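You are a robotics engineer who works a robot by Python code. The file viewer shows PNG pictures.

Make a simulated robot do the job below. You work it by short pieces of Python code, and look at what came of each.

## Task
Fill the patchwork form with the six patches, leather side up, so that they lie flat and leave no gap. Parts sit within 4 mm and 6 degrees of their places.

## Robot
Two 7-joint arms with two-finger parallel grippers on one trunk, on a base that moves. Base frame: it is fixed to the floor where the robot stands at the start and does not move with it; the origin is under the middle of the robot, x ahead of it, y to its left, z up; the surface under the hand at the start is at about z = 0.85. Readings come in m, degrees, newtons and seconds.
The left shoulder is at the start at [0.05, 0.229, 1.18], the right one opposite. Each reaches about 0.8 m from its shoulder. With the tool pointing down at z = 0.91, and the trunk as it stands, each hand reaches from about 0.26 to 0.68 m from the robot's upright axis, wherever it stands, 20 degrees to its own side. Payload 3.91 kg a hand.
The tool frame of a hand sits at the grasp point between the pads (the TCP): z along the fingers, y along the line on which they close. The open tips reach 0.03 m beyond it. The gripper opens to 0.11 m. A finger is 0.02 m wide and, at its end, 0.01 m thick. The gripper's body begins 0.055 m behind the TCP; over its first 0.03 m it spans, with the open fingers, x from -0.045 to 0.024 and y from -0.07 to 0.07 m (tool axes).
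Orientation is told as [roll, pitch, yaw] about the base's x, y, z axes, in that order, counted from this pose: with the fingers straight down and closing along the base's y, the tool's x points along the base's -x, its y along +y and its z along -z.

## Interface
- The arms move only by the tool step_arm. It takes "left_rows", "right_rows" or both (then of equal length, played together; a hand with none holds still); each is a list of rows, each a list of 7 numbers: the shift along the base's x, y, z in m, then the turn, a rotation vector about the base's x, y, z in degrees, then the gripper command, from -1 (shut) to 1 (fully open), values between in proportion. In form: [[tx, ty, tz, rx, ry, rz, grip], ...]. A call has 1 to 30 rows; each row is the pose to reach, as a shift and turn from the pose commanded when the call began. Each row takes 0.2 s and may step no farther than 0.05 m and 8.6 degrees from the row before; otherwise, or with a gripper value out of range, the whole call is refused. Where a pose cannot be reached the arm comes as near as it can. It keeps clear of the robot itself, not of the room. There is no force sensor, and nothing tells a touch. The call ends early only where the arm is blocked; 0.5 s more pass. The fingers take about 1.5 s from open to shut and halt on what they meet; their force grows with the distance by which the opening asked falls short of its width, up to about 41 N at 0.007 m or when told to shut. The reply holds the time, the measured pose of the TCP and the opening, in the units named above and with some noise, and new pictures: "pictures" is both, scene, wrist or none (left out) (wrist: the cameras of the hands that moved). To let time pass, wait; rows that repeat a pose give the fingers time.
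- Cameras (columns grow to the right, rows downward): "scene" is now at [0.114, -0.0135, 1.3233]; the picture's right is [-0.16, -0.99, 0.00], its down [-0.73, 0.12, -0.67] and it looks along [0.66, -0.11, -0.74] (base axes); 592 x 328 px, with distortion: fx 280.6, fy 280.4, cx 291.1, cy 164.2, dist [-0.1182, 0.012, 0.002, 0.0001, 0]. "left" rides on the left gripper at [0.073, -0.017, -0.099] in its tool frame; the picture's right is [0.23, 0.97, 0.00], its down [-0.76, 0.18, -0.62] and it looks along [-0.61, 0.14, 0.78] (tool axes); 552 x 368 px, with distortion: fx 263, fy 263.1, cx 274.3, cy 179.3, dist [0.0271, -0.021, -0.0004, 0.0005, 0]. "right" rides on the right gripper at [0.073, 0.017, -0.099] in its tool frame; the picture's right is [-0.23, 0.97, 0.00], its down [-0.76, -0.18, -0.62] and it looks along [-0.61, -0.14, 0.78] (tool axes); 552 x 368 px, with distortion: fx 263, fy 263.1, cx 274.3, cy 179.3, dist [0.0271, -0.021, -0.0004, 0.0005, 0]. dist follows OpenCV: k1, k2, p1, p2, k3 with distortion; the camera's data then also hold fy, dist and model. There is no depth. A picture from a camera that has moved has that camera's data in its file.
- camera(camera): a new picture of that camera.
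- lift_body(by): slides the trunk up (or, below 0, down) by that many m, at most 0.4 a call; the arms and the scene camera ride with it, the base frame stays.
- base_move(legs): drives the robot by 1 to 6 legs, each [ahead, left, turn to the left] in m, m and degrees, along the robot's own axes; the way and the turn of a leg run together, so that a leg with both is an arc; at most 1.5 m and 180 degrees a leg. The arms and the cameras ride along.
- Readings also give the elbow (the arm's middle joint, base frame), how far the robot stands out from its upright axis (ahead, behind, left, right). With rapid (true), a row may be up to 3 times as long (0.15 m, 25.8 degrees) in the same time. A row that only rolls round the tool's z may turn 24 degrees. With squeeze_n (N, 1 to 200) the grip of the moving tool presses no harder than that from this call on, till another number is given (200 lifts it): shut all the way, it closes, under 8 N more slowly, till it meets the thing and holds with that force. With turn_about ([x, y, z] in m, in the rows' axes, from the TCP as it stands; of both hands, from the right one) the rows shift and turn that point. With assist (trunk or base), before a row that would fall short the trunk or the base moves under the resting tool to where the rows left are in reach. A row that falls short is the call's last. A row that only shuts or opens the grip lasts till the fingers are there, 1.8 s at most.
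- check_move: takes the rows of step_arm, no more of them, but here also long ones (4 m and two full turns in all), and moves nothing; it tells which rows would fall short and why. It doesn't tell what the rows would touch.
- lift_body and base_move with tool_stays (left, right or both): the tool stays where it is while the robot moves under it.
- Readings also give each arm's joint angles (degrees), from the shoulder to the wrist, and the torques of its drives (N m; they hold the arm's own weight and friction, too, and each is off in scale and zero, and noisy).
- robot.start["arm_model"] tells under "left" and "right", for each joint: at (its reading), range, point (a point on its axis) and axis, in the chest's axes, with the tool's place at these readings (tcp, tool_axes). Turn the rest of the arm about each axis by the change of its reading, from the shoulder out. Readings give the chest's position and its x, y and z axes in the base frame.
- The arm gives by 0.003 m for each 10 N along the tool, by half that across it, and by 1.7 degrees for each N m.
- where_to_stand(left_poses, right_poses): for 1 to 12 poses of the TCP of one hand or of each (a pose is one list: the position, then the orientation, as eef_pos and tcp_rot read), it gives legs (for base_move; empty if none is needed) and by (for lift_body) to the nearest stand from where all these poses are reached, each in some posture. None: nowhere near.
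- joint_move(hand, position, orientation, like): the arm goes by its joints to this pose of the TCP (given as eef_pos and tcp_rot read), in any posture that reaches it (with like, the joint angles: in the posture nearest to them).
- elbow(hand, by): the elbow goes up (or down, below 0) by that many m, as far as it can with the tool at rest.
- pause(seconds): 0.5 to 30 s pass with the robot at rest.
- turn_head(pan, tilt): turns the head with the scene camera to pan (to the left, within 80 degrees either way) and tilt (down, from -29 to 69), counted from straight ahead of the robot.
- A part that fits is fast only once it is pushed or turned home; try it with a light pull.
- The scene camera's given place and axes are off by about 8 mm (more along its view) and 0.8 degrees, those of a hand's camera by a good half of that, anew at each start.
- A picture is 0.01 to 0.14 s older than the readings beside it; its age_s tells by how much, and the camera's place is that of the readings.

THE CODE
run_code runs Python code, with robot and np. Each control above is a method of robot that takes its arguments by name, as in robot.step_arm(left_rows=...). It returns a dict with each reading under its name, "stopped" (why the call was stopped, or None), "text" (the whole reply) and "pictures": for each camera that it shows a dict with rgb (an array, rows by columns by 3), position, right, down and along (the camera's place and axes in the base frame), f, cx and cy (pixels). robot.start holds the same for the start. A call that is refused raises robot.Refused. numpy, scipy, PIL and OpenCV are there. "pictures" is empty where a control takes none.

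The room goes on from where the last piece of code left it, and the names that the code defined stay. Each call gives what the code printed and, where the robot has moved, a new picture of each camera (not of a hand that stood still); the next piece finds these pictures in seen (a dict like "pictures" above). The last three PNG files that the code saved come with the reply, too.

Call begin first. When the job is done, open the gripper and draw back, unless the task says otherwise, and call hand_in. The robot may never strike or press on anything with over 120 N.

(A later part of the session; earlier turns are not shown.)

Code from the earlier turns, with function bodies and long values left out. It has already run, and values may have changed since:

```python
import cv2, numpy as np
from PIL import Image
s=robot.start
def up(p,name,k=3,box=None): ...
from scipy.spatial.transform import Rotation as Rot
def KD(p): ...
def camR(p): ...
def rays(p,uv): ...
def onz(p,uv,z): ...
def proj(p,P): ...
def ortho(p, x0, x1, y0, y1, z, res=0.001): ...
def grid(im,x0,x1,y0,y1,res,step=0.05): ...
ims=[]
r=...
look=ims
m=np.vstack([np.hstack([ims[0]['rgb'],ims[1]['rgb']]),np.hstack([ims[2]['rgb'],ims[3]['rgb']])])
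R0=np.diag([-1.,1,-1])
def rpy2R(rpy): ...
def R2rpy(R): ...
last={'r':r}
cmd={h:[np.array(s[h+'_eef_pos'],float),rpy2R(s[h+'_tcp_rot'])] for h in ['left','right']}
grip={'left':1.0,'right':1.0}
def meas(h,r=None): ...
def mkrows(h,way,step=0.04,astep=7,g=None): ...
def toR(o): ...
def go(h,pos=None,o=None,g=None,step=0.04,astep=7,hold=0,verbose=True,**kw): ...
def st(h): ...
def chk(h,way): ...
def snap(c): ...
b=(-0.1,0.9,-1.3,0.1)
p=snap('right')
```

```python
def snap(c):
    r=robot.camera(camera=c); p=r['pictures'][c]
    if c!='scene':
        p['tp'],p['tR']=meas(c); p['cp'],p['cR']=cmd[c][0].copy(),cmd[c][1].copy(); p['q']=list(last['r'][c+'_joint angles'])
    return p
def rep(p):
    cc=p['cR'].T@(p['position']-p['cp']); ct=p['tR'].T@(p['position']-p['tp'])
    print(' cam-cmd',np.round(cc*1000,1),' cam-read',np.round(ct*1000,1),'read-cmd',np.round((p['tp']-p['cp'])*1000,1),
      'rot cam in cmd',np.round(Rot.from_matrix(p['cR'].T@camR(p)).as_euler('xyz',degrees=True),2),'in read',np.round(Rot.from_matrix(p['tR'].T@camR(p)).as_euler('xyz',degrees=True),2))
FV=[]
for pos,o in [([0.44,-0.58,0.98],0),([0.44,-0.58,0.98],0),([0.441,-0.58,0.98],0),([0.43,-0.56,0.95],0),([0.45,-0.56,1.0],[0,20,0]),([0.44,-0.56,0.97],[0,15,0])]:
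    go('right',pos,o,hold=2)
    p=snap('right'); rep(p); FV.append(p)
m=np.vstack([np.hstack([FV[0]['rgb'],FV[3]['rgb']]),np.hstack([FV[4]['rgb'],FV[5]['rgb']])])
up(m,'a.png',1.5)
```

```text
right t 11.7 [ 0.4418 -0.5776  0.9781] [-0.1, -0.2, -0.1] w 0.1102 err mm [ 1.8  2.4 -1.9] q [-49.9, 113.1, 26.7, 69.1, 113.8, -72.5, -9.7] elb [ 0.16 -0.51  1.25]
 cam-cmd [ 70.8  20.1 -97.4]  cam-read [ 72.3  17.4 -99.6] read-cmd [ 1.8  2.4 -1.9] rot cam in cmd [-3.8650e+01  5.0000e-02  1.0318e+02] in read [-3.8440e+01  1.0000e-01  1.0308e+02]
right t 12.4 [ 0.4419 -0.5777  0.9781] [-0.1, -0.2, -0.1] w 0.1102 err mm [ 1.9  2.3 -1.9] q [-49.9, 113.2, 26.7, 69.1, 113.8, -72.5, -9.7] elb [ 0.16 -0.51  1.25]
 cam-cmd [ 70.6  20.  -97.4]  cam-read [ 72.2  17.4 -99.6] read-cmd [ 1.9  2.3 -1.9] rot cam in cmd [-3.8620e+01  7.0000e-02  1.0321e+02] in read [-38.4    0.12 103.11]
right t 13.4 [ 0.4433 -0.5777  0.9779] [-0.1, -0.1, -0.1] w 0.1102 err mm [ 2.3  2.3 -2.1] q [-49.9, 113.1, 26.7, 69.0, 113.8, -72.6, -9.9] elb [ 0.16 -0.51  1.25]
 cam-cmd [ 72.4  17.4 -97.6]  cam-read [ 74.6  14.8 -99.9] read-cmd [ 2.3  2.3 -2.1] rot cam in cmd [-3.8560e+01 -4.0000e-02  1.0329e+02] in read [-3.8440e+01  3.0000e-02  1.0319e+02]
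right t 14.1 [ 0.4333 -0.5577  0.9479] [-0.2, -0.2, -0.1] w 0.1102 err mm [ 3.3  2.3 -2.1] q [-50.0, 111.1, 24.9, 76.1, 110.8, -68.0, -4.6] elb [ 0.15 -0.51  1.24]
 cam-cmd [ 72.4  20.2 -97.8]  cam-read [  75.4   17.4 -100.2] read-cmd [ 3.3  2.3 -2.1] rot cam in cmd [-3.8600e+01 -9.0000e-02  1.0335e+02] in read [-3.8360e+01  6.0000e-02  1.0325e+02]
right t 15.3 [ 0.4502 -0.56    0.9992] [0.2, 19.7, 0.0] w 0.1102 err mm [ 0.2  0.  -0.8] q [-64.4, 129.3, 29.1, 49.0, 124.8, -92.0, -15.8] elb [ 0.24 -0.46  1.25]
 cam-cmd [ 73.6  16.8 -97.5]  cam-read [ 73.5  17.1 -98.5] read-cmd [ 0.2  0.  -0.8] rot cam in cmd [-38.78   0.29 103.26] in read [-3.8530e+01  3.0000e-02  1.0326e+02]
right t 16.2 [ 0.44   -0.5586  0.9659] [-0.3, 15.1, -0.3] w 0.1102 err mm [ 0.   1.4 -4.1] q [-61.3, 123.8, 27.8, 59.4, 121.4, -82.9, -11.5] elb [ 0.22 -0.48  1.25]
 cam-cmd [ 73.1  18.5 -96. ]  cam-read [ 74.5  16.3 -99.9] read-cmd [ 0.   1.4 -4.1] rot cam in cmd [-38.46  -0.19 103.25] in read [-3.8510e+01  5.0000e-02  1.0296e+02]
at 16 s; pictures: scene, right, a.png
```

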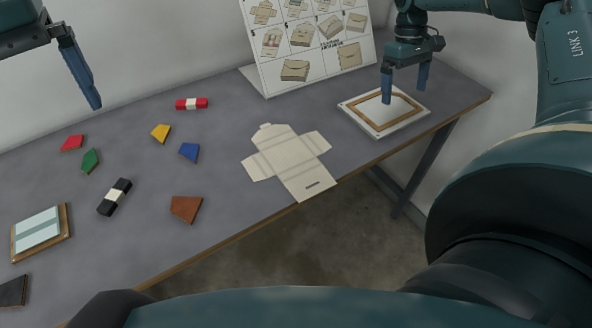

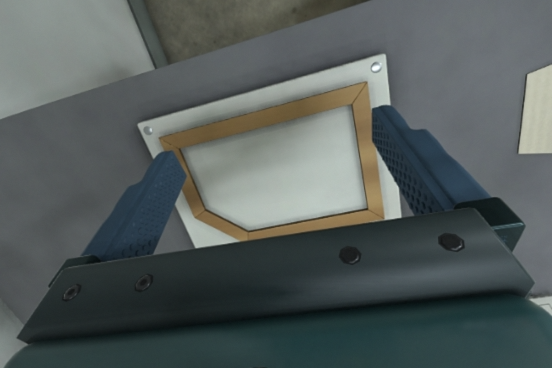

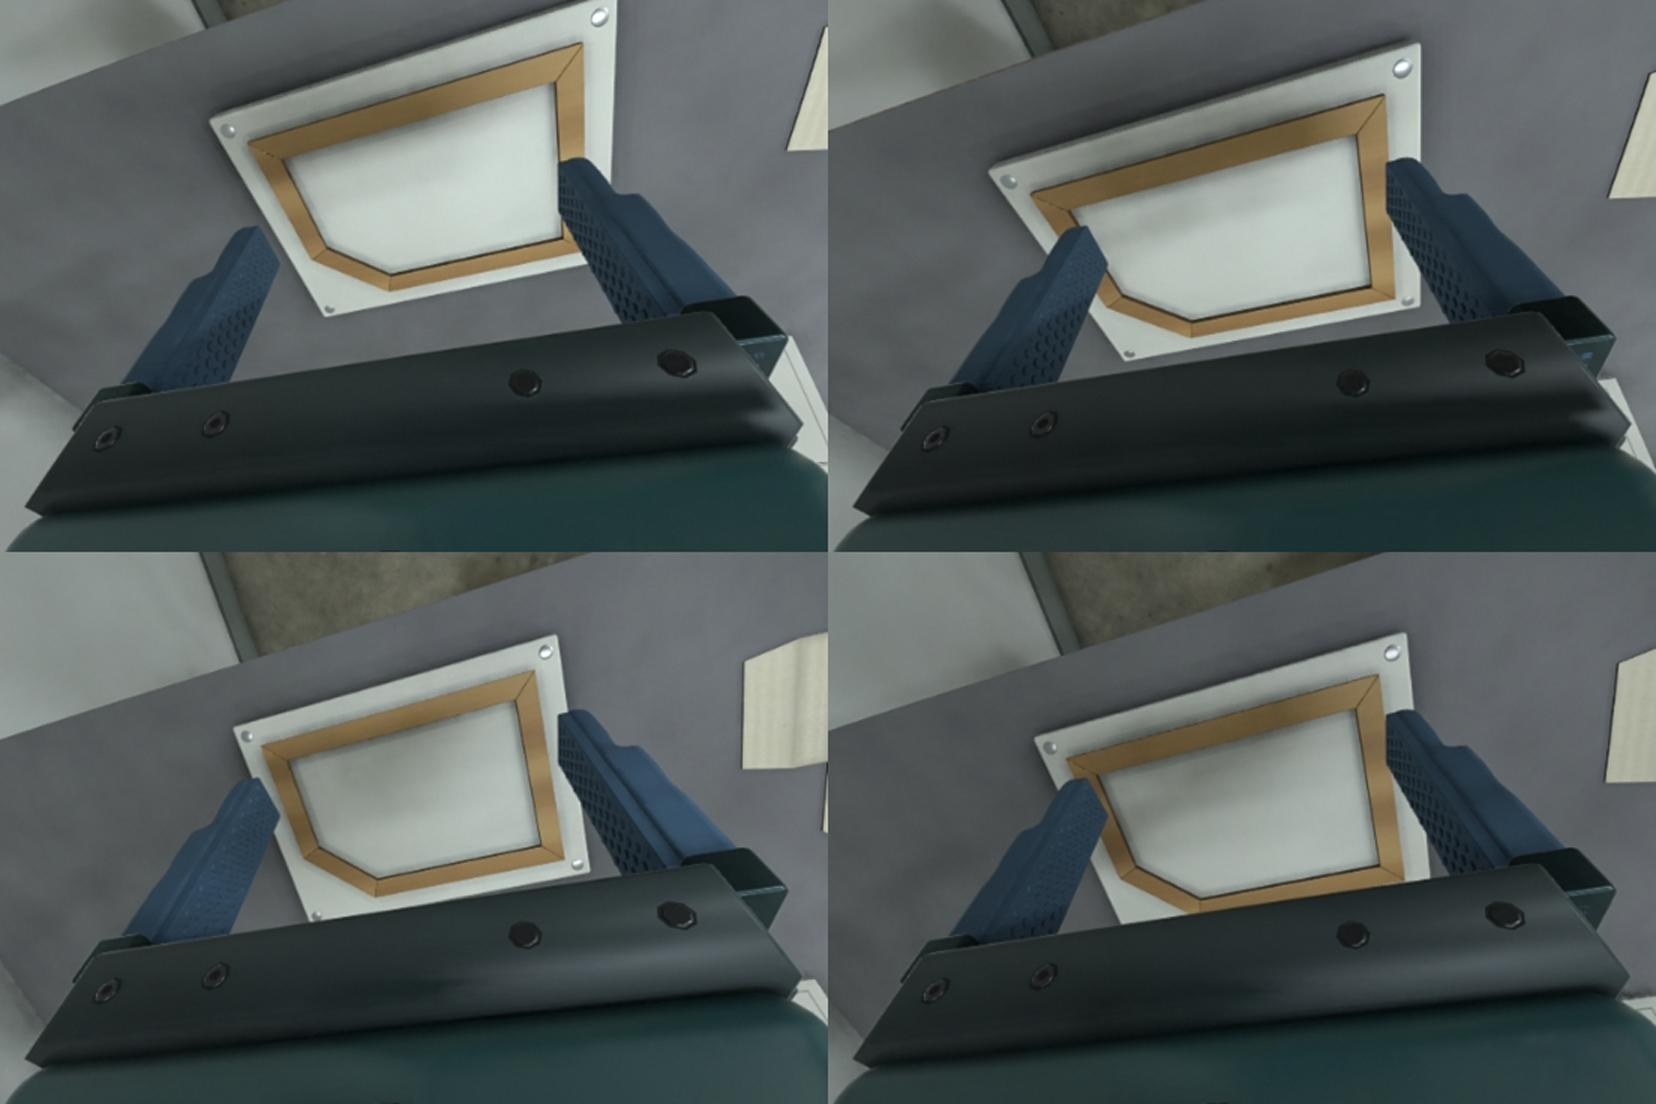

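```python
C=np.array([0.488,-0.575])
def viewpos(c,yaw,z,back=0.05,side=0.0):
    a=np.radians(yaw); f=np.array([np.cos(a),np.sin(a)]); l=np.array([-f[1],f[0]])
    return [*(np.array(c)-back*f+side*l),z]
for yaw,z,back,side in [(0,1.06,0.08,0.02),(45,0.99,0.05,0.01),(90,1.0,0.06,0.01),(120,1.0,0.05,0.01),(60,1.04,0.07,0.03),(-45,0.99,0.05,0.01),(-90,1.0,0.06,0.01),(-120,1.0,0.05,0.01)]:
    go('right',viewpos(C,yaw,z,back,side),yaw,hold=2)
    p=snap('right'); rep(p); FV.append(p)
def mont(ps,name,k=1.0,n=3):
    ims=[(p['rgb'] if isinstance(p,dict) else p) for p in ps]
    while len(ims)%n: ims.append(np.zeros_like(ims[0]))
    up(np.vstack([np.hstack(ims[i:i+n]) for i in range(0,len(ims),n)]),name,k)
mont(FV[6:],'a.png')
```

```text
right t 17.5 [ 0.408  -0.5536  1.0608] [-0.1, 0.1, -0.2] w 0.1102 err mm [0.  1.4 0.8] q [-26.7, 107.1, 22.3, 81.0, 105.8, -87.3, -2.1] elb [ 0.11 -0.52  1.26]
 cam-cmd [  73.2   17.3 -101.2]  cam-read [  73.4   15.5 -100.3] read-cmd [0.  1.4 0.8] rot cam in cmd [-3.8520e+01 -4.0000e-02  1.0324e+02] in read [-3.8590e+01  8.0000e-02  1.0304e+02]
right t 19.4 [ 0.444  -0.6025  0.9863] [0.1, 0.1, 45.2] w 0.1102 err mm [-1.6  0.8 -3.7] q [-53.0, 113.8, 29.4, 62.3, 115.2, -74.8, -60.2] elb [ 0.17 -0.51  1.25]
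 cam-cmd [ 73.8  18.8 -97.1]  cam-read [  73.4   17.5 -100.6] read-cmd [-1.6  0.8 -3.7] rot cam in cmd [-38.47  -0.13 102.9 ] in read [-38.59  -0.2  103.1 ]
right t 21.3 [ 0.4766 -0.6347  0.998 ] [-0.1, 0.0, 90.2] w 0.1102 err mm [-1.4  0.3 -2. ] q [-67.7, 123.5, 34.4, 38.2, 127.1, -78.6, -118.3] elb [ 0.22 -0.48  1.23]
 cam-cmd [ 74.1  17.8 -97.9]  cam-read [ 74.3  16.5 -99.9] read-cmd [-1.4  0.3 -2. ] rot cam in cmd [-38.81  -0.13 102.97] in read [-3.8780e+01 -3.0000e-02  1.0317e+02]
right t 22.8 [ 0.4976 -0.6243  0.998 ] [-0.3, 0.1, 113.8] w 0.1102 err mm [-6.7 -1.  -2. ] q [-66.4, 136.5, -0.7, 33.6, 164.2, -74.4, -150.9] elb [ 0.27 -0.44  1.25]
 cam-cmd [ 67.5  31.7 -98.8]  cam-read [  72.5   17.2 -100.8] read-cmd [-6.7 -1.  -2. ] rot cam in cmd [-38.6   -0.29 109.21] in read [-3.8630e+01  2.0000e-02  1.0301e+02]
right t 25.0 [ 0.4219 -0.6241  1.0368] [-0.5, 0.2, 54.1] w 0.1102 err mm [-5.1 -3.5 -3.2] q [-34.6, 124.6, -3.6, 62.7, 137.1, -70.5, -79.7] elb [ 0.17 -0.49  1.31]
 cam-cmd [ 75.4  29.3 -97.5]  cam-read [  72.6   18.4 -100.6] read-cmd [-5.1 -3.5 -3.2] rot cam in cmd [-38.52  -0.39 109.04] in read [-38.6    0.14 103.14]
right t 28.6 [ 0.4529 -0.5345  0.9894] [-0.1, 0.3, -51.0] w 0.1102 err mm [-6.8 -1.9 -0.6] q [-41.0, 129.9, 1.1, 75.6, 136.9, -60.0, 39.1] elb [ 0.19 -0.47  1.32]
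 cam-cmd [  73.7   18.4 -100.3]  cam-read [  72.9   16.9 -100.5] read-cmd [-6.8 -1.9 -0.6] rot cam in cmd [-38.28  -0.12 109.12] in read [-3.8550e+01  5.0000e-02  1.0313e+02]
right t 30.5 [ 0.4911 -0.5168  0.9987] [-0.5, 0.3, -96.3] w 0.1102 err mm [-6.9 -1.8 -1.3] q [-48.9, 131.8, 11.8, 67.9, 135.8, -65.3, 86.3] elb [ 0.22 -0.46  1.31]
 cam-cmd [ 69.   18.2 -98.9]  cam-read [  73.7   16.3 -100. ] read-cmd [-6.9 -1.8 -1.3] rot cam in cmd [-38.39  -0.44 109.5 ] in read [-38.57   0.12 103.2 ]
right t 32.0 [ 0.513  -0.5387  0.9993] [-0.4, 0.3, -126.3] w 0.1102 err mm [-8.7 -2.  -0.7] q [-56.8, 133.9, 15.2, 55.5, 140.4, -68.9, 109.9] elb [ 0.24 -0.45  1.29]
 cam-cmd [  64.5   19.7 -100. ]  cam-read [  73.5   17.6 -100.4] read-cmd [-8.7 -2.  -0.7] rot cam in cmd [-38.31  -0.46 109.31] in read [-38.52  -0.   103.01]
at 32 s; pictures: scene, right, a.png
```

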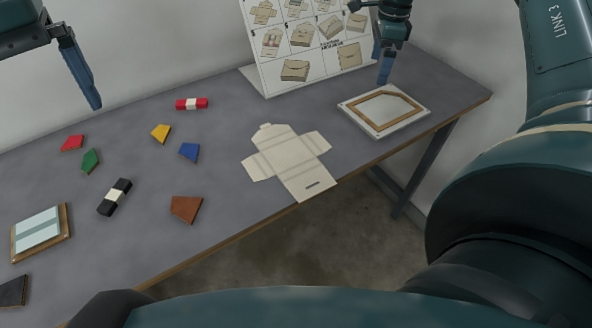

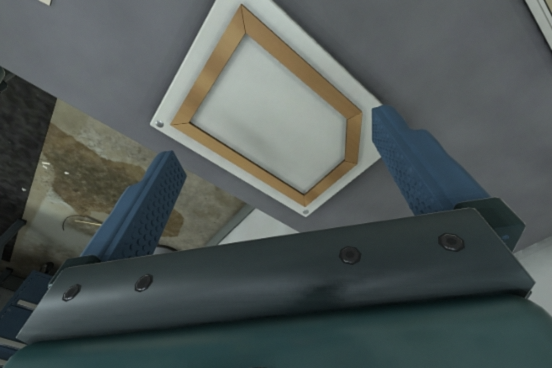

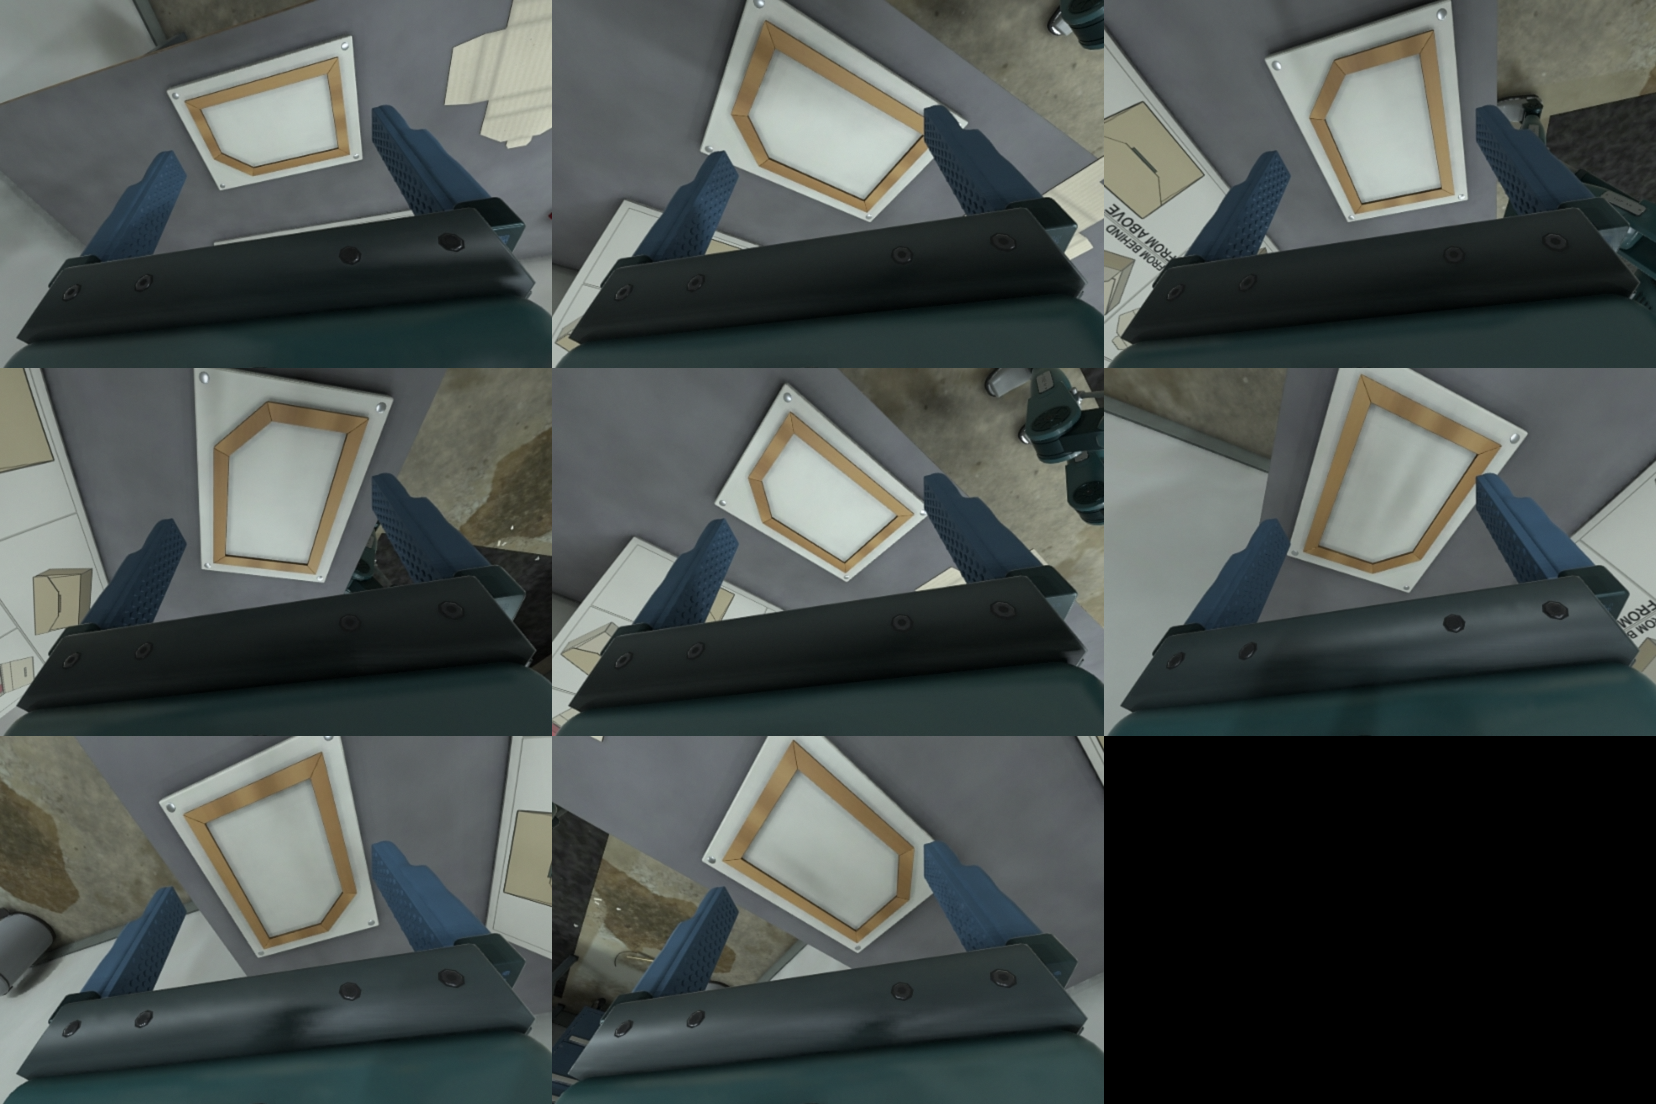

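```python
def resync(h): 
    p,R=meas(h); cmd[h]=[p,R]
def go(h,pos=None,o=None,g=None,step=0.04,astep=7,hold=1,verbose=True,**kw):
    pos=cmd[h][0] if pos is None else np.array(pos,float); R=cmd[h][1] if o is None else toR(o)
    if g is not None: grip[h]=g
    while True:
        rows=mkrows(h,[(pos,R)],step,astep); more=len(rows)>30; rows+= [rows[-1]]*hold
        part=rows[:30]
        r=robot.step_arm(**{h+'_rows':part},**kw); last['r']=r
        l=part[-1]; cmd[h]=[cmd[h][0]+np.array(l[:3]),Rot.from_rotvec(l[3:6],degrees=True).as_matrix()@cmd[h][1]]
        pm,Rm=meas(h); e=np.linalg.norm(pm-cmd[h][0]); ea=np.degrees(Rot.from_matrix(Rm@cmd[h][1].T).magnitude())
        if r['stopped'] or e>0.008 or ea>2 or 'short' in r['text']:
            print('STOPPED/SHORT',r['stopped'],e,ea); print(r['text']); resync(h); raise RuntimeError('stopped')
        if not more: break
    if verbose: st(h)
    return r
resync('right')
go('right',viewpos(C,-30,1.0,0.05,0.01),-30)
go('right',viewpos(C,0,0.99,0.05,0.015),0)
p=snap('right'); rep(p); FV.append(p)
print(last['r']['text'])
up(p,'a.png',5,(120,0,440,220))
up(FV[3],'b.png',5,(100,20,420,250))
```

```text
right t 35.3 [ 0.4513 -0.541   0.9995] [0.4, -0.2, -29.4] w 0.1102 err mm [ 1.6  0.3 -0.5] q [-43.6, 117.1, 21.1, 75.0, 116.9, -71.5, 25.0] elb [ 0.17 -0.5   1.27]
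right t 36.7 [ 0.4403 -0.5595  0.9885] [0.4, -0.2, 0.2] w 0.1102 err mm [ 2.3  0.5 -1.5] q [-44.5, 113.1, 23.3, 73.9, 113.6, -72.9, -6.6] elb [ 0.15 -0.51  1.26]
 cam-cmd [ 72.1  16.8 -99.1]  cam-read [  74.    17.3 -100.7] read-cmd [ 2.3  0.5 -1.5] rot cam in cmd [-38.7    0.45 102.91] in read [-3.8590e+01  1.0000e-02  1.0311e+02]
time: 36.7
left_eef_pos: [0.408, 0.0799, 1.1755]
left_tcp_rot: [0.0, -0.1, 0.2]
left_grip_width: 0.1101
left_joint angles: [109.7, 27.2, -80.4, 98.0, -69.4, 105.3, -104.8]
left_joint torques: [14.02, -0.41, 6.09, -1.79, 0.14, 0.16, 0.3]
left_elbow: [0.3182, 0.3531, 1.2798]
right_eef_pos: [0.4403, -0.5595, 0.9885]
right_tcp_rot: [0.4, -0.2, 0.2]
right_grip_width: 0.1102
right_joint angles: [-44.5, 113.1, 23.3, 73.9, 113.6, -72.9, -6.6]
right_joint torques: [7.22, 6.01, 5.63, -2.11, -0.05, 0.04, 0.06]
right_elbow: [0.1546, -0.512, 1.2593]
right joints allow a turn about the tool's z of: [200.0, -160.0]
trunk travel left (down, up): [-0.4, 0.103]
robot x, y, heading: [0.0034, 0.001, -0.2]
stands out: [0.485, 0.295, 0.415, 0.63]
chest position: [-0.0006, 0.0011, 1.1805]
chest axes: [[1.0, 0.0, 0.0], [0.0, 1.0, 0.0001], [0.0, -0.0001, 1.0]]
head pan, tilt: [-30.0, 50.1]
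at 37 s; pictures: scene, right, a.png, b.png
```

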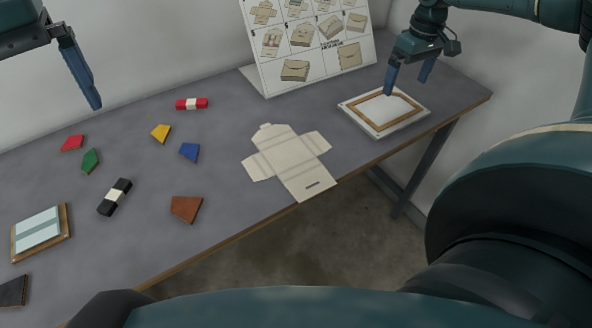

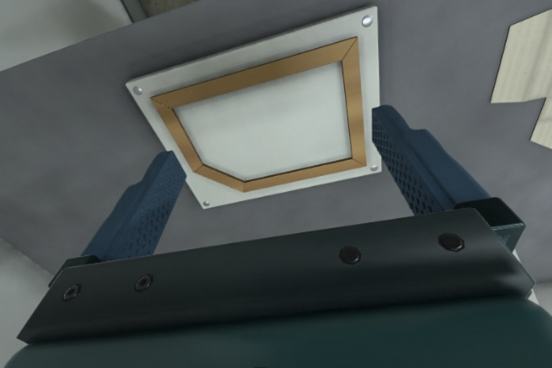

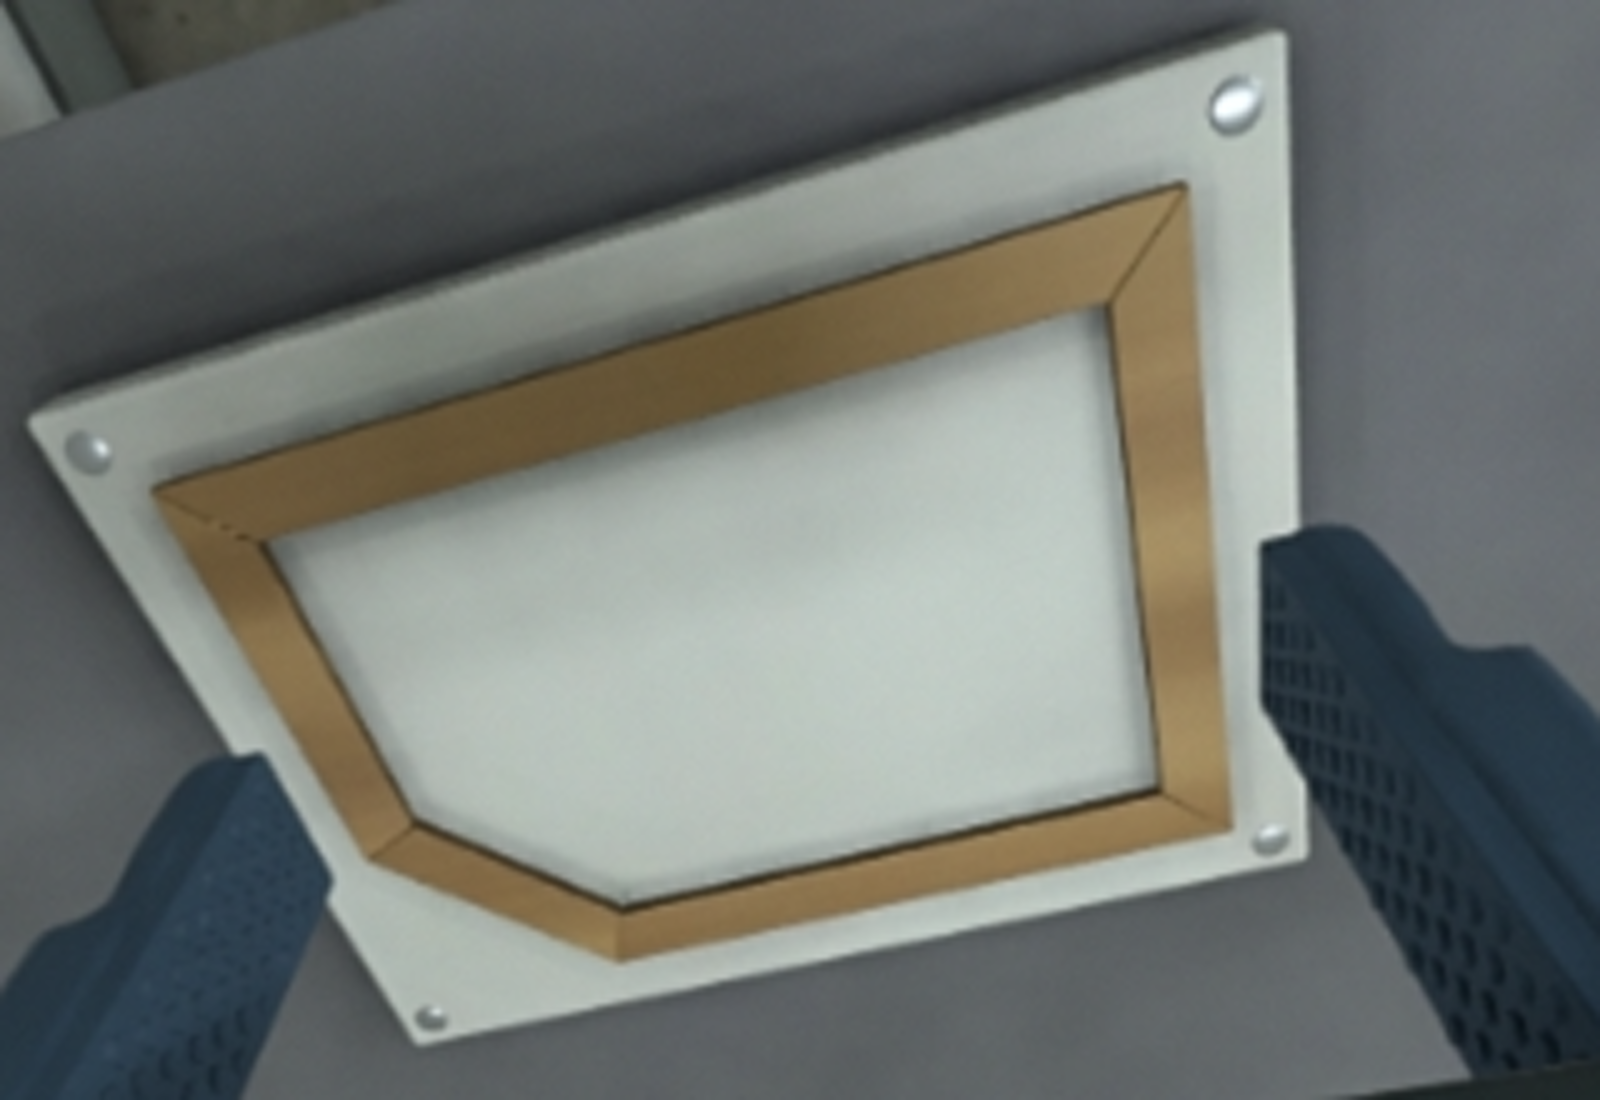

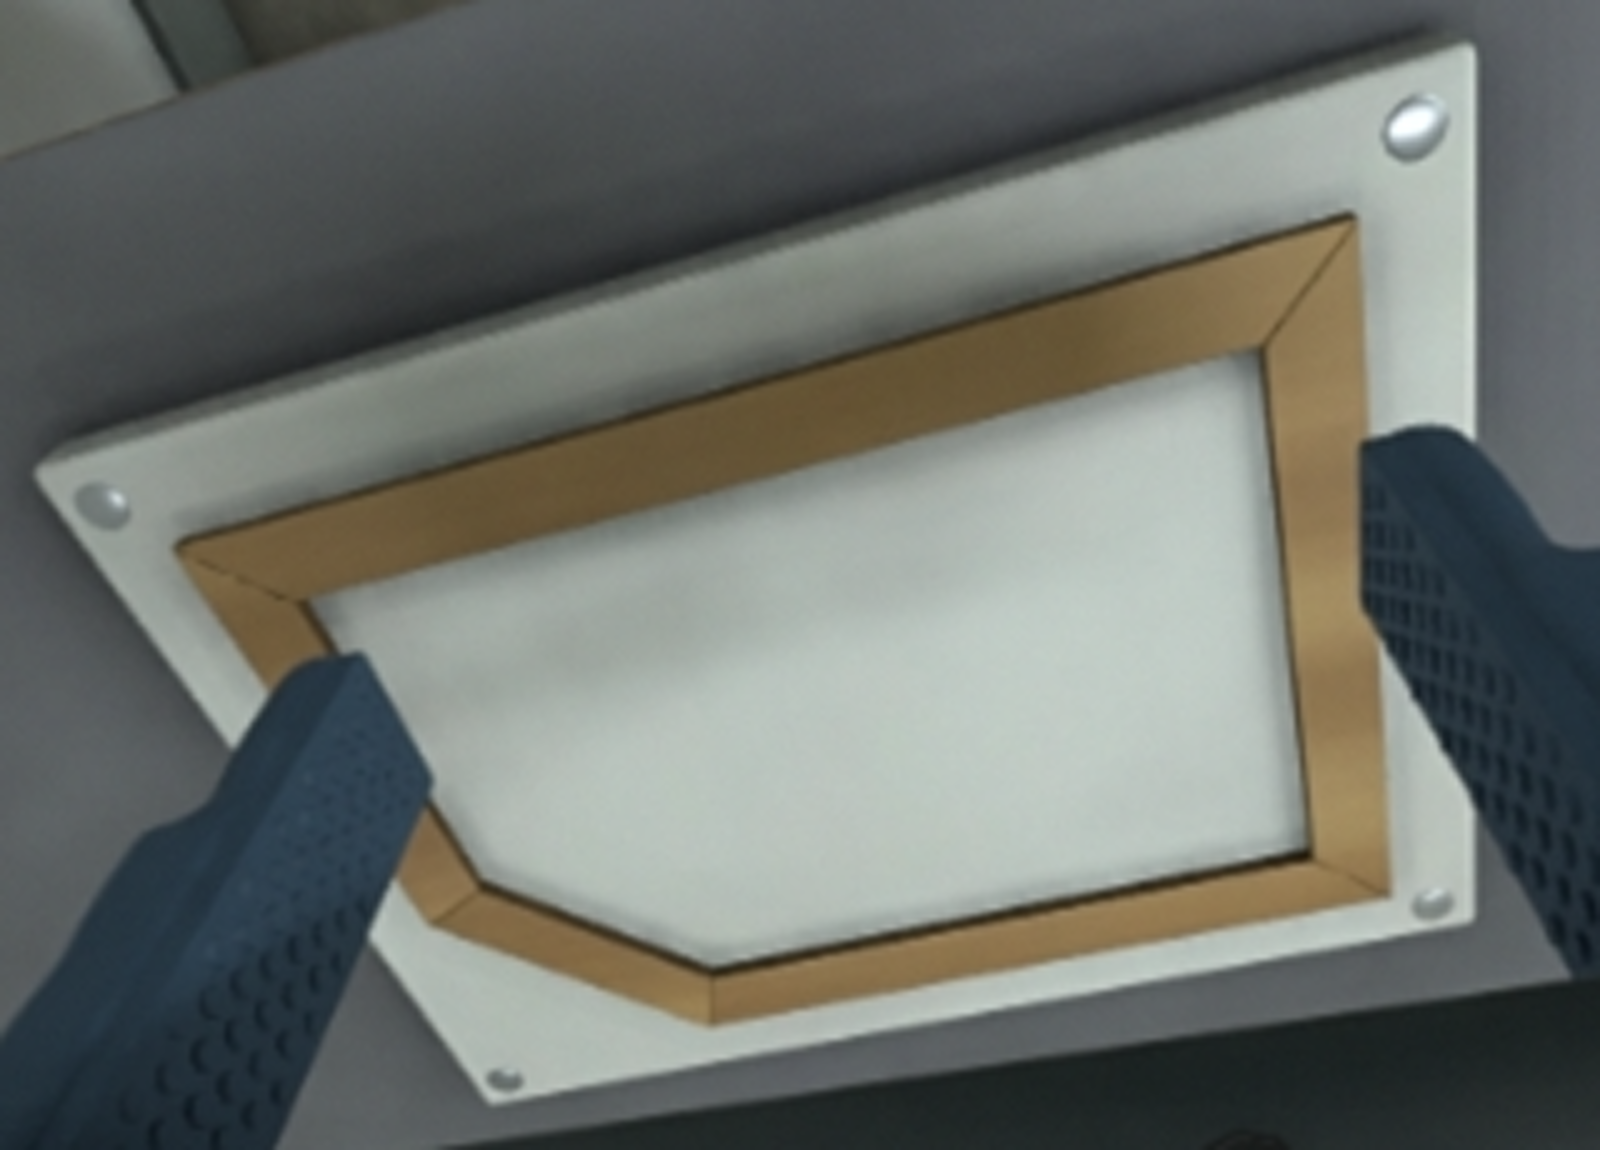

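```python
from scipy.optimize import least_squares
from scipy.ndimage import map_coordinates, gaussian_filter
def rv(x): return Rot.from_rotvec(x).as_matrix()
NOM={'right':[np.array([0.0734,0.0169,-0.1002]),Rot.from_euler('xyz',[-38.55,0.03,103.1],degrees=True).as_matrix()]}
HE={'right':[NOM['right'][0].copy(),NOM['right'][1].copy()]}
def toolest(p,h):
    t,Rn=NOM[h]; R2=camR(p)@Rn.T; R=rv(Rot.from_matrix(R2@p['tR'].T).as_rotvec()/2)@p['tR']
    return (p['tp']+p['position']-R@t)/2,R
def mkcam(p,tp,tR,he):
    q={k:p[k] for k in('f','fy','cx','cy','dist','rgb')}
    R=tR@he[1]; q['position']=tp+tR@he[0]; q['right'],q['down'],q['along']=R.T; q['R']=R; q['tp']=tp; q['tR']=tR
    q['h']=p.get('h','right'); q['w']=p.get('w',0.11)
    return q
def cal(p,h=None,d=None):
    h=h or p.get('h','right'); tp,tR=toolest(p,h)
    if d is not None: tp=tp+d[:3]; tR=rv(d[3:])@tR
    return mkcam(p,tp,tR,HE[h])
def camR(p):
    if 'R' in p: return p['R']
    R=np.array([p['right'],p['down'],p['along']],float).T
    U,S,Vt=np.linalg.svd(R); return U@Vt
def undist(p,uv):
    K,D=KD(p); n=cv2.undistortPointsIter(np.array(uv,float).reshape(-1,1,2),K,D,None,None,(3,50,1e-9)).reshape(-1,2)
    return np.c_[n,np.ones(len(n))]
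def gmask(c,dil=5):
    # mask of the gripper in a hand picture
    m=np.zeros(c['rgb'].shape[:2],np.uint8); w=c['w']/2
    def box(xr,yr,zr):
        P=np.array([[x,y,z] for x in xr for y in yr for z in zr])@c['tR'].T+c['tp']
        uv=proj(c,P); uv=uv[uv[:,0]>-5000]
        if len(uv)>2: cv2.fillConvexPoly(m,cv2.convexHull(uv.astype(np.int32)),1)
    for sg in(-1,1):
        box([-.0105,.0105],[sg*w,sg*(w+.011)],[-.055,.031]); box([-.0105,.0105],[sg*w,sg*(w+.018)],[-.055,.008])
    if c['h']=='right': cv2.fillConvexPoly(m,np.array([[0,275],[552,195],[552,368],[0,368]]),1)
    else: cv2.fillConvexPoly(m,np.array([[0,182],[552,262],[552,368],[0,368]]),1)
    return cv2.dilate(m,np.ones((2*dil+1,2*dil+1),np.uint8))>0
def findedge(c,img,A,B,rad=4,sign=0,mask=None,skip=3,spacing=2.0,ming=8):
    # subpixel edge points near the picture of the 3D segment A-B ; normal = left of A->B in the picture
    ab=proj(c,[A,B]); L=np.linalg.norm(ab[1]-ab[0])
    if L<2*skip+2 or L>2000: return np.zeros((0,2))
    ts=np.arange(skip,L-skip,spacing)/L; uv=proj(c,A+np.outer(ts,B-A))
    d=(ab[1]-ab[0])/L; n=np.array([d[1],-d[0]]); H,W=img.shape
    ok=(uv[:,0]>rad+2)&(uv[:,0]<W-rad-3)&(uv[:,1]>rad+2)&(uv[:,1]<H-rad-3); uv=uv[ok]
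    if mask is not None and len(uv): uv=uv[~mask[uv[:,1].astype(int),uv[:,0].astype(int)]]
    if len(uv)==0: return np.zeros((0,2))
    ss=np.arange(-rad-1.5,rad+1.51,0.25); pr=0
    for o in(-1,0,1):
        G=uv[:,None,:]+ss[None,:,None]*n+o*d
        pr=pr+map_coordinates(img,[G[...,1],G[...,0]],order=1,mode='nearest')/3
    g=(pr[:,4:]-pr[:,:-4]); sg=ss[2:-2]; g=np.abs(g) if sign==0 else g*sign
    out=[]
    for i in range(len(uv)):
        j=4+np.argmax(g[i,4:-4])
        if g[i,j]<ming or j==4 or j==len(sg)-5: continue
        w=np.clip(g[i,j-4:j+5]-0.4*g[i,j],0,None); out.append(uv[i]+n*(w@sg[j-4:j+5]/w.sum()))
    return np.array(out).reshape(-1,2)
def lineres(c,nrm,A,B):
    a=(A-c['position'])@c['R']; b=(B-c['position'])@c['R']; l=np.cross(a,b); l=l/np.hypot(l[0],l[1])
    return nrm@l*c['f']
c=cal(FV[-1]); zf=0.863
def px(u,v): return (120+(u+.5)/5-.5,(v+.5)/5-.5)
inner=onz(c,[px(1112,303),px(262,542),px(414,826),px(622,912),px(1162,790)],zf)[:,:2]
outer=onz(c,[px(1187,185),px(152,492),px(370,860),px(620,962),px(1232,828)],zf)[:,:2]
plate=onz(c,[px(1287,35),px(27,420),px(417,1047),px(1308,858)],zf-0.003)[:,:2]
print(inner,outer,plate)
def draw(c,polys,k=3,box=None,pts=None):
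    im=c['rgb']; x0=y0=0
    if box is not None: im=im[box[1]:box[3],box[0]:box[2]]; x0,y0=box[:2]
    im=cv2.resize(im,None,fx=k,fy=k,interpolation=cv2.INTER_CUBIC)
    for P,col in polys:
        P=np.array(P); Q=np.vstack([np.linspace(P[i],P[(i+1)%len(P)],6) for i in range(len(P))])
        uv=(proj(c,Q)-[x0,y0]+.5)*k-.5
        cv2.polylines(im,[np.round(uv*8).astype(np.int32)],True,col,1,cv2.LINE_AA,3)
    if pts is not None:
        for u in (np.array(pts)-[x0,y0]+.5)*k-.5: cv2.circle(im,(int(round(u[0])),int(round(u[1]))),1,(255,0,255),-1)
    return im
def Z(P,z): return np.c_[np.array(P)[:,:2],np.full(len(P),z)]
ims=[]
for p in FV[3:]:
    c=cal(p); im=draw(c,[(Z(inner,zf),(255,0,0)),(Z(outer,zf),(255,0,0)),(Z(plate,zf-.003),(255,0,0))],1); im[gmask(c,2)]//=2; ims.append(im)
mont(ims,'a.png')
```

```text
[[ 0.43563028 -0.5015409 ]
 [ 0.44186976 -0.65307438]
 [ 0.50649373 -0.65105282]
 [ 0.53880888 -0.6155038 ]
 [ 0.53324487 -0.49754484]] [[ 0.42118589 -0.48931222]
 [ 0.42917305 -0.66745985]
 [ 0.51270458 -0.66363698]
 [ 0.55283617 -0.62027325]
 [ 0.54643289 -0.48360917]] [[ 0.40541044 -0.47383453]
 [ 0.41383687 -0.683333  ]
 [ 0.57037046 -0.67747431]
 [ 0.56083537 -0.46685273]]
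at 37 s; pictures: a.png
```

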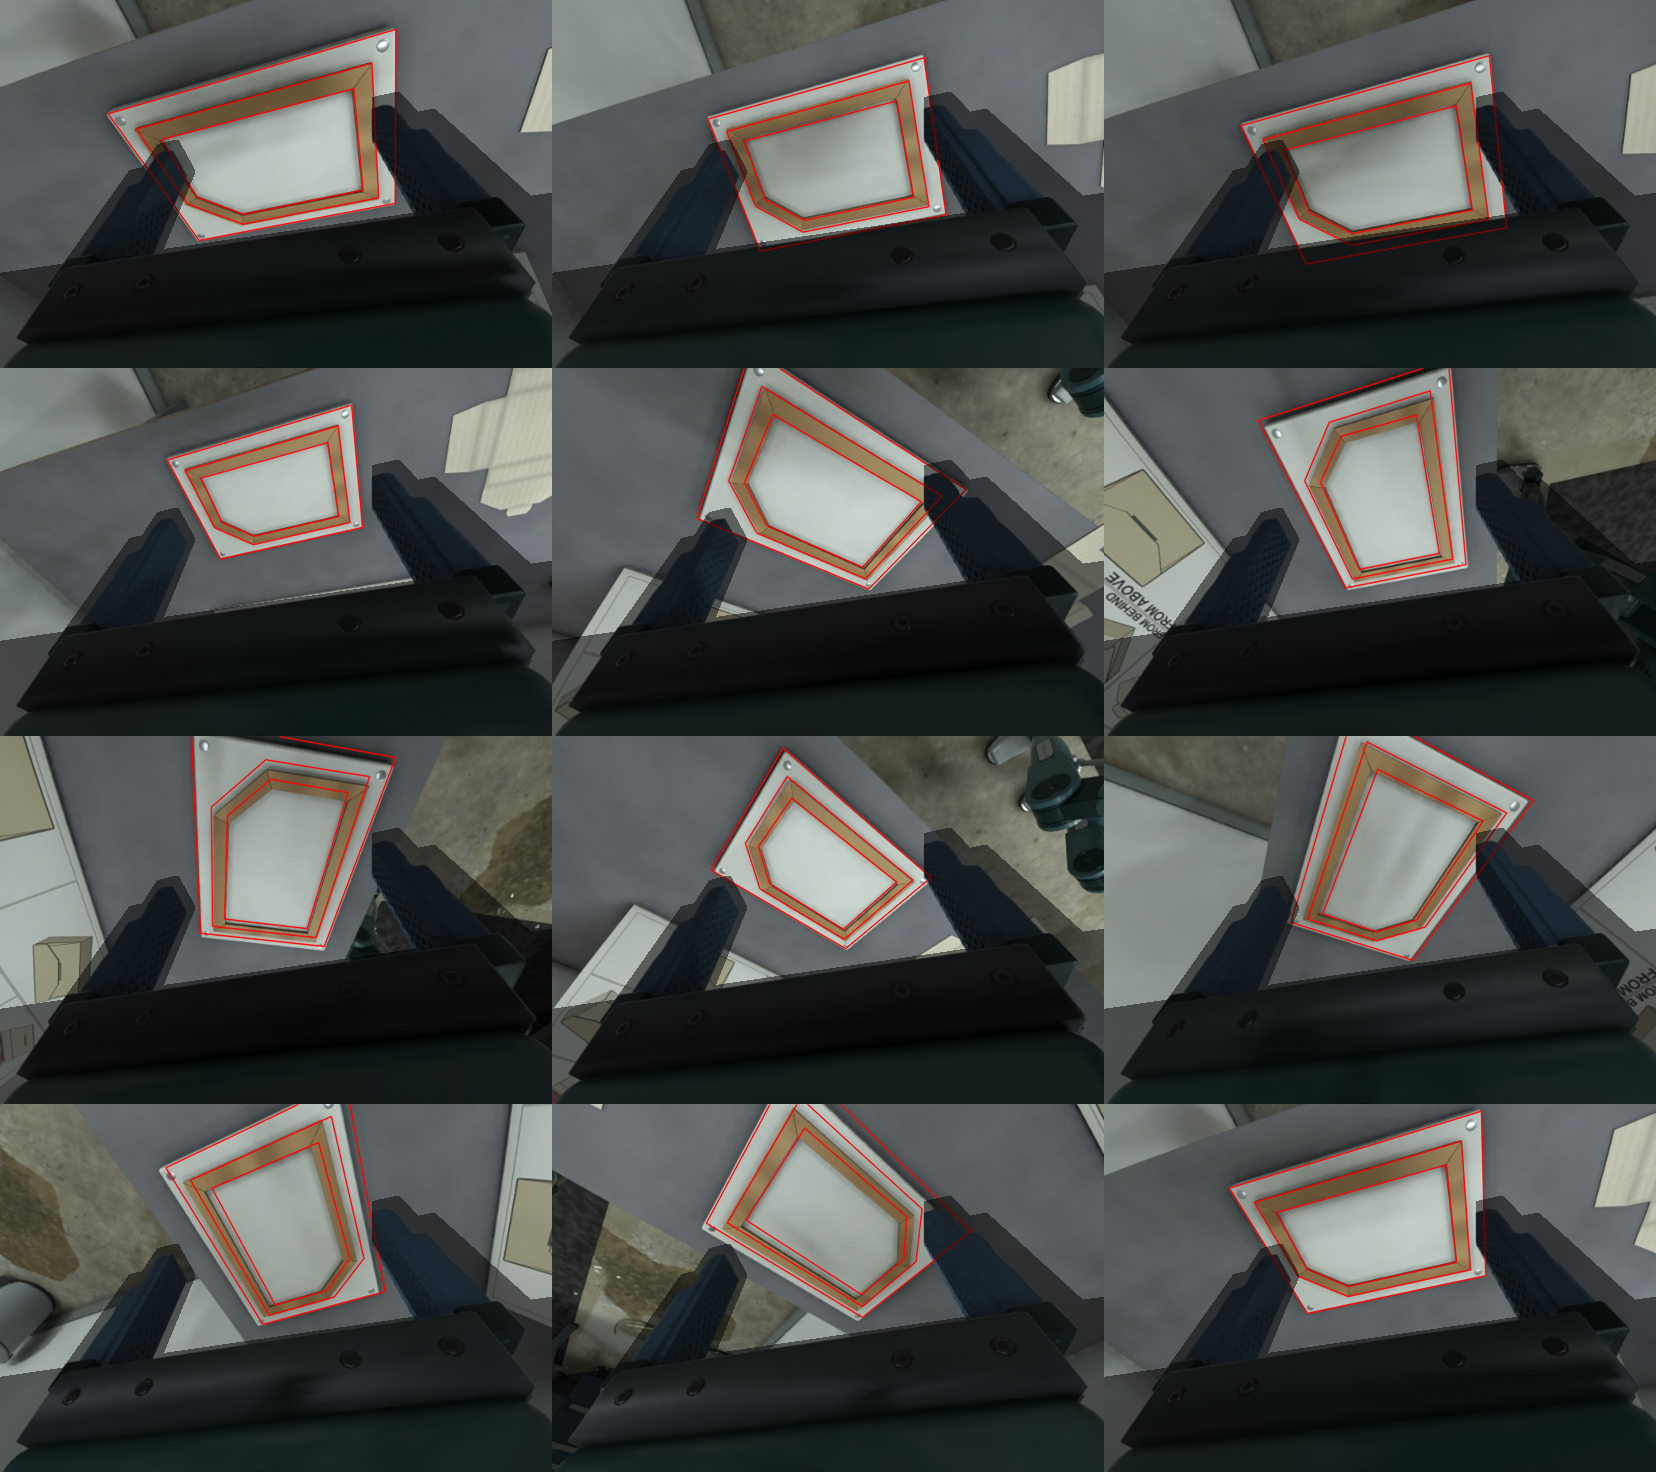

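```python
def sidevis(c,A,B):  # CCW polygon: True if camera is outside of this edge
    d=B[:2]-A[:2]; return (np.array([d[1],-d[0]])@(c['position'][:2]-A[:2]))>0
def formedges(c,F):
    E=[]
    for name,sg in(('inner',1),('outer',-1),('plate',1)):
        P=F[name]
        for i in range(len(P)):
            A,B=P[i],P[(i+1)%len(P)]; out=sidevis(c,A,B)
            if name=='inner': z=F['zf'] if out else F['zp']
            elif name=='outer': z=F['zp'] if out else F['zf']
            else:
                z=F['zp']
            E.append((name,i,np.r_[A,z],np.r_[B,z],sg,out))
    return E
def formobs(c,F,rad):
    img=c['rgb'][...,2].astype(float); m=gmask(c); O=[]
    for name,i,A,B,sg,out in formedges(c,F):
        uv=findedge(c,img,A,B,rad,sg,m,skip=4+rad//2,spacing=3,ming=15)
        if name=='plate' and out and rad<5: uv=uv[:0]
        O.append(undist(c,uv) if len(uv) else np.zeros((0,3)))
    return O
def formres(c,F,O):
    return np.concatenate([lineres(c,o,e[2],e[3]) for o,e in zip(O,formedges(c,F))])
F0=dict(inner=inner,outer=outer,plate=plate,zf=0.863,zp=0.860)
V=FV[:1]+FV[2:]; nV=len(V)
def unpack(x):
    F=dict(inner=x[:10].reshape(5,2),outer=x[10:20].reshape(5,2),plate=x[20:28].reshape(4,2),zf=x[28],zp=x[29])
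    he=[NOM['right'][0]+x[30:33],rv(x[33:36])@NOM['right'][1]]
    return F,he,x[36:].reshape(-1,6)
TE=[toolest(p,'right') for p in V]
def cams(x):
    F,he,D=unpack(x); return F,[mkcam(p,te[0]+d[:3],rv(d[3:])@te[1],he) for p,te,d in zip(V,TE,D)]
x=np.r_[inner.ravel(),outer.ravel(),plate.ravel(),0.863,0.860,np.zeros(6+6*nV)]
import time
for rad in [10,8,4,3,3]:
    t0=time.time()
    F,cs=cams(x); OB=[formobs(c,F,rad) for c in cs]
    def fun(x):
        F,cs=cams(x); D=x[36:].reshape(-1,6)
        r=np.concatenate([formres(c,F,O) for c,O in zip(cs,OB)])
        sc=1.5 if rad>4 else 0.4
        r=np.sign(r)*np.sqrt(np.log1p((r/sc)**2))*sc/0.8
        return np.r_[r,(D[:,:3]/0.001).ravel(),(D[:,3:]/0.002).ravel(),x[30:33]/0.005,x[33:36]/0.01]
    sol=least_squares(fun,x,x_scale=0.001,max_nfev=12); x=sol.x
    F,cs=cams(x); rr=np.concatenate([formres(c,F,O) for c,O in zip(cs,OB)])
    print(rad,len(rr),'med',np.median(np.abs(rr)),'rms',rr.std(),'he',np.round(x[30:33]*1000,1),np.round(np.degrees(x[33:36]),2),'z',np.round(x[28:30],4),time.time()-t0)
F,he,D=unpack(x); print(F); print(np.round(np.c_[D[:,:3]*1000,np.degrees(D[:,3:])],2))
cov=np.linalg.inv(sol.jac.T@sol.jac); print('sd',np.round(np.sqrt(np.diag(cov))[28:36]*1000,2))
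for n in('inner','outer','plate'):
    P=F[n]; d=np.roll(P,-1,0)-P; print(n,np.round(np.linalg.norm(d,axis=1)*1000,1),np.round(np.degrees(np.arctan2(d[:,1],d[:,0])),2))
```

```text
10 6019 med 0.11209958198513753 rms 1.0017440814471987 he [ 2.   3.6 -1.8] [0.17 0.13 0.12] z [0.8671 0.8633] 45.02425169944763
8 6236 med 0.11852305447224593 rms 0.5415959867947971 he [ 1.8  4.  -2. ] [0.18 0.14 0.28] z [0.8676 0.8635] 24.97355842590332
4 5658 med 0.09404522403047816 rms 0.17106380036913713 he [ 2.5  4.  -2.3] [0.2  0.05 0.21] z [0.8673 0.8639] 41.422791719436646
3 5755 med 0.09243429487647037 rms 0.17121542084256466 he [ 2.5  4.  -2.4] [0.2  0.06 0.21] z [0.8673 0.8639] 31.3472797870636
3 5755 med 0.09214876611750036 rms 0.1711520685811845 he [ 2.5  4.  -2.4] [0.2  0.06 0.21] z [0.8673 0.8639] 24.518642902374268
{'inner': array([[ 0.43194008, -0.499844  ],
       [ 0.43789872, -0.65049806],
       [ 0.50204276, -0.64812406],
       [ 0.53450805, -0.61293814],
       [ 0.52993385, -0.49611747]]), 'outer': array([[ 0.41758188, -0.48658002],
       [ 0.4245959 , -0.66495771],
       [ 0.50806202, -0.66160919],
       [ 0.54835525, -0.61821246],
       [ 0.54293529, -0.48159585]]), 'plate': array([[ 0.40184411, -0.47159055],
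       [ 0.41002203, -0.68071103],
       [ 0.56524018, -0.67469414],
       [ 0.55702154, -0.46524409]]), 'zf': np.float64(0.8673420149379666), 'zp': np.float64(0.8639435598956192)}
[[ 0.15 -0.43  0.27 -0.01  0.05 -0.01]
 [-0.51  0.2   0.4   0.03  0.    0.02]
 [-0.39  0.14 -0.33  0.05  0.06 -0.  ]
 [ 0.4   0.1  -0.17 -0.02 -0.   -0.07]
 [-0.19 -0.56  0.31 -0.06  0.03  0.02]
 [ 0.68 -0.01 -0.31 -0.03  0.01  0.06]
 [ 0.42  0.21 -0.51  0.02 -0.06  0.01]
 [ 0.58  0.11  0.56 -0.   -0.01 -0.01]
 [-0.75 -0.11  0.16 -0.03  0.1   0.03]
 [-0.61  0.22  0.18  0.01 -0.02 -0.02]
 [-0.06  0.32 -0.47 -0.01 -0.04 -0.02]
 [ 0.09 -0.69  0.07 -0.01  0.03  0.02]
 [ 0.5   0.71 -0.64 -0.    0.05  0.04]
 [-0.32 -0.21  0.47  0.    0.02 -0.04]]
sd [2.49 2.5  1.16 0.94 2.55 1.   0.91 6.76]
inner [150.8  64.2  47.9 116.9  98.1] [ -87.74    2.12   47.3    92.24 -177.82]
outer [178.5  83.5  59.2 136.7 125.5] [ -87.75    2.3    47.12   92.27 -177.72]
plate [209.3 155.3 209.6 155.3] [ -87.76    2.22   92.25 -177.66]
at 37 s; pictures: none, as the robot has not moved
```

```python
HE['right']=he; FORM=F
def snap(c):
    r=robot.camera(camera=c); p=r['pictures'][c]
    if c!='scene':
        p['tp'],p['tR']=meas(c); p['cp'],p['cR']=cmd[c][0].copy(),cmd[c][1].copy(); p['q']=list(last['r'][c+'_joint angles'])
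        p['h']=c; p['w']=last['r'][c+'_grip_width']
    return p
go('right',[0.455,-0.575,0.93],0)
GV=[]
for g in [1,0.3,0,-0.3,-0.6,-1]:
    go('right',g=g,hold=3,verbose=False); p=snap('right'); GV.append(p); print(g,p['w'])
go('right',[0.44,-0.56,1.0],0,g=1)
print(chk('left',[([0.30,0.36,1.18],0)]))
go('left',[0.30,0.36,1.18],0)
mont([p['rgb'][60:260,130:430] for p in GV],'a.png',2)
```

```text
right t 37.7 [ 0.457  -0.5747  0.9282] [0.3, -0.1, 0.6] w 0.1102 err mm [ 2.   0.3 -1.8] q [-61.3, 117.5, 27.5, 64.2, 120.4, -64.5, -13.1] elb [ 0.19 -0.5   1.24]
1 0.1102
0.3 0.072
0 0.0551
-0.3 0.039
-0.6 0.0223
-1 0.0
right t 46.9 [ 0.4434 -0.5596  0.9977] [0.0, -0.2, 0.4] w 0.0687 err mm [ 3.4  0.4 -2.3] q [-44.3, 113.9, 23.9, 73.2, 113.8, -73.9, -6.9] elb [ 0.16 -0.51  1.26]
every row is in reach
left t 49.6 [0.3004 0.361  1.1811] [-0.1, -0.1, 0.2] w 0.1101 err mm [0.4 1.  1.1] q [146.4, 80.4, -110.5, 119.7, -63.3, 115.5, -136.2] elb [0.1  0.53 1.24]
at 50 s; pictures: scene, right, left, a.png
```

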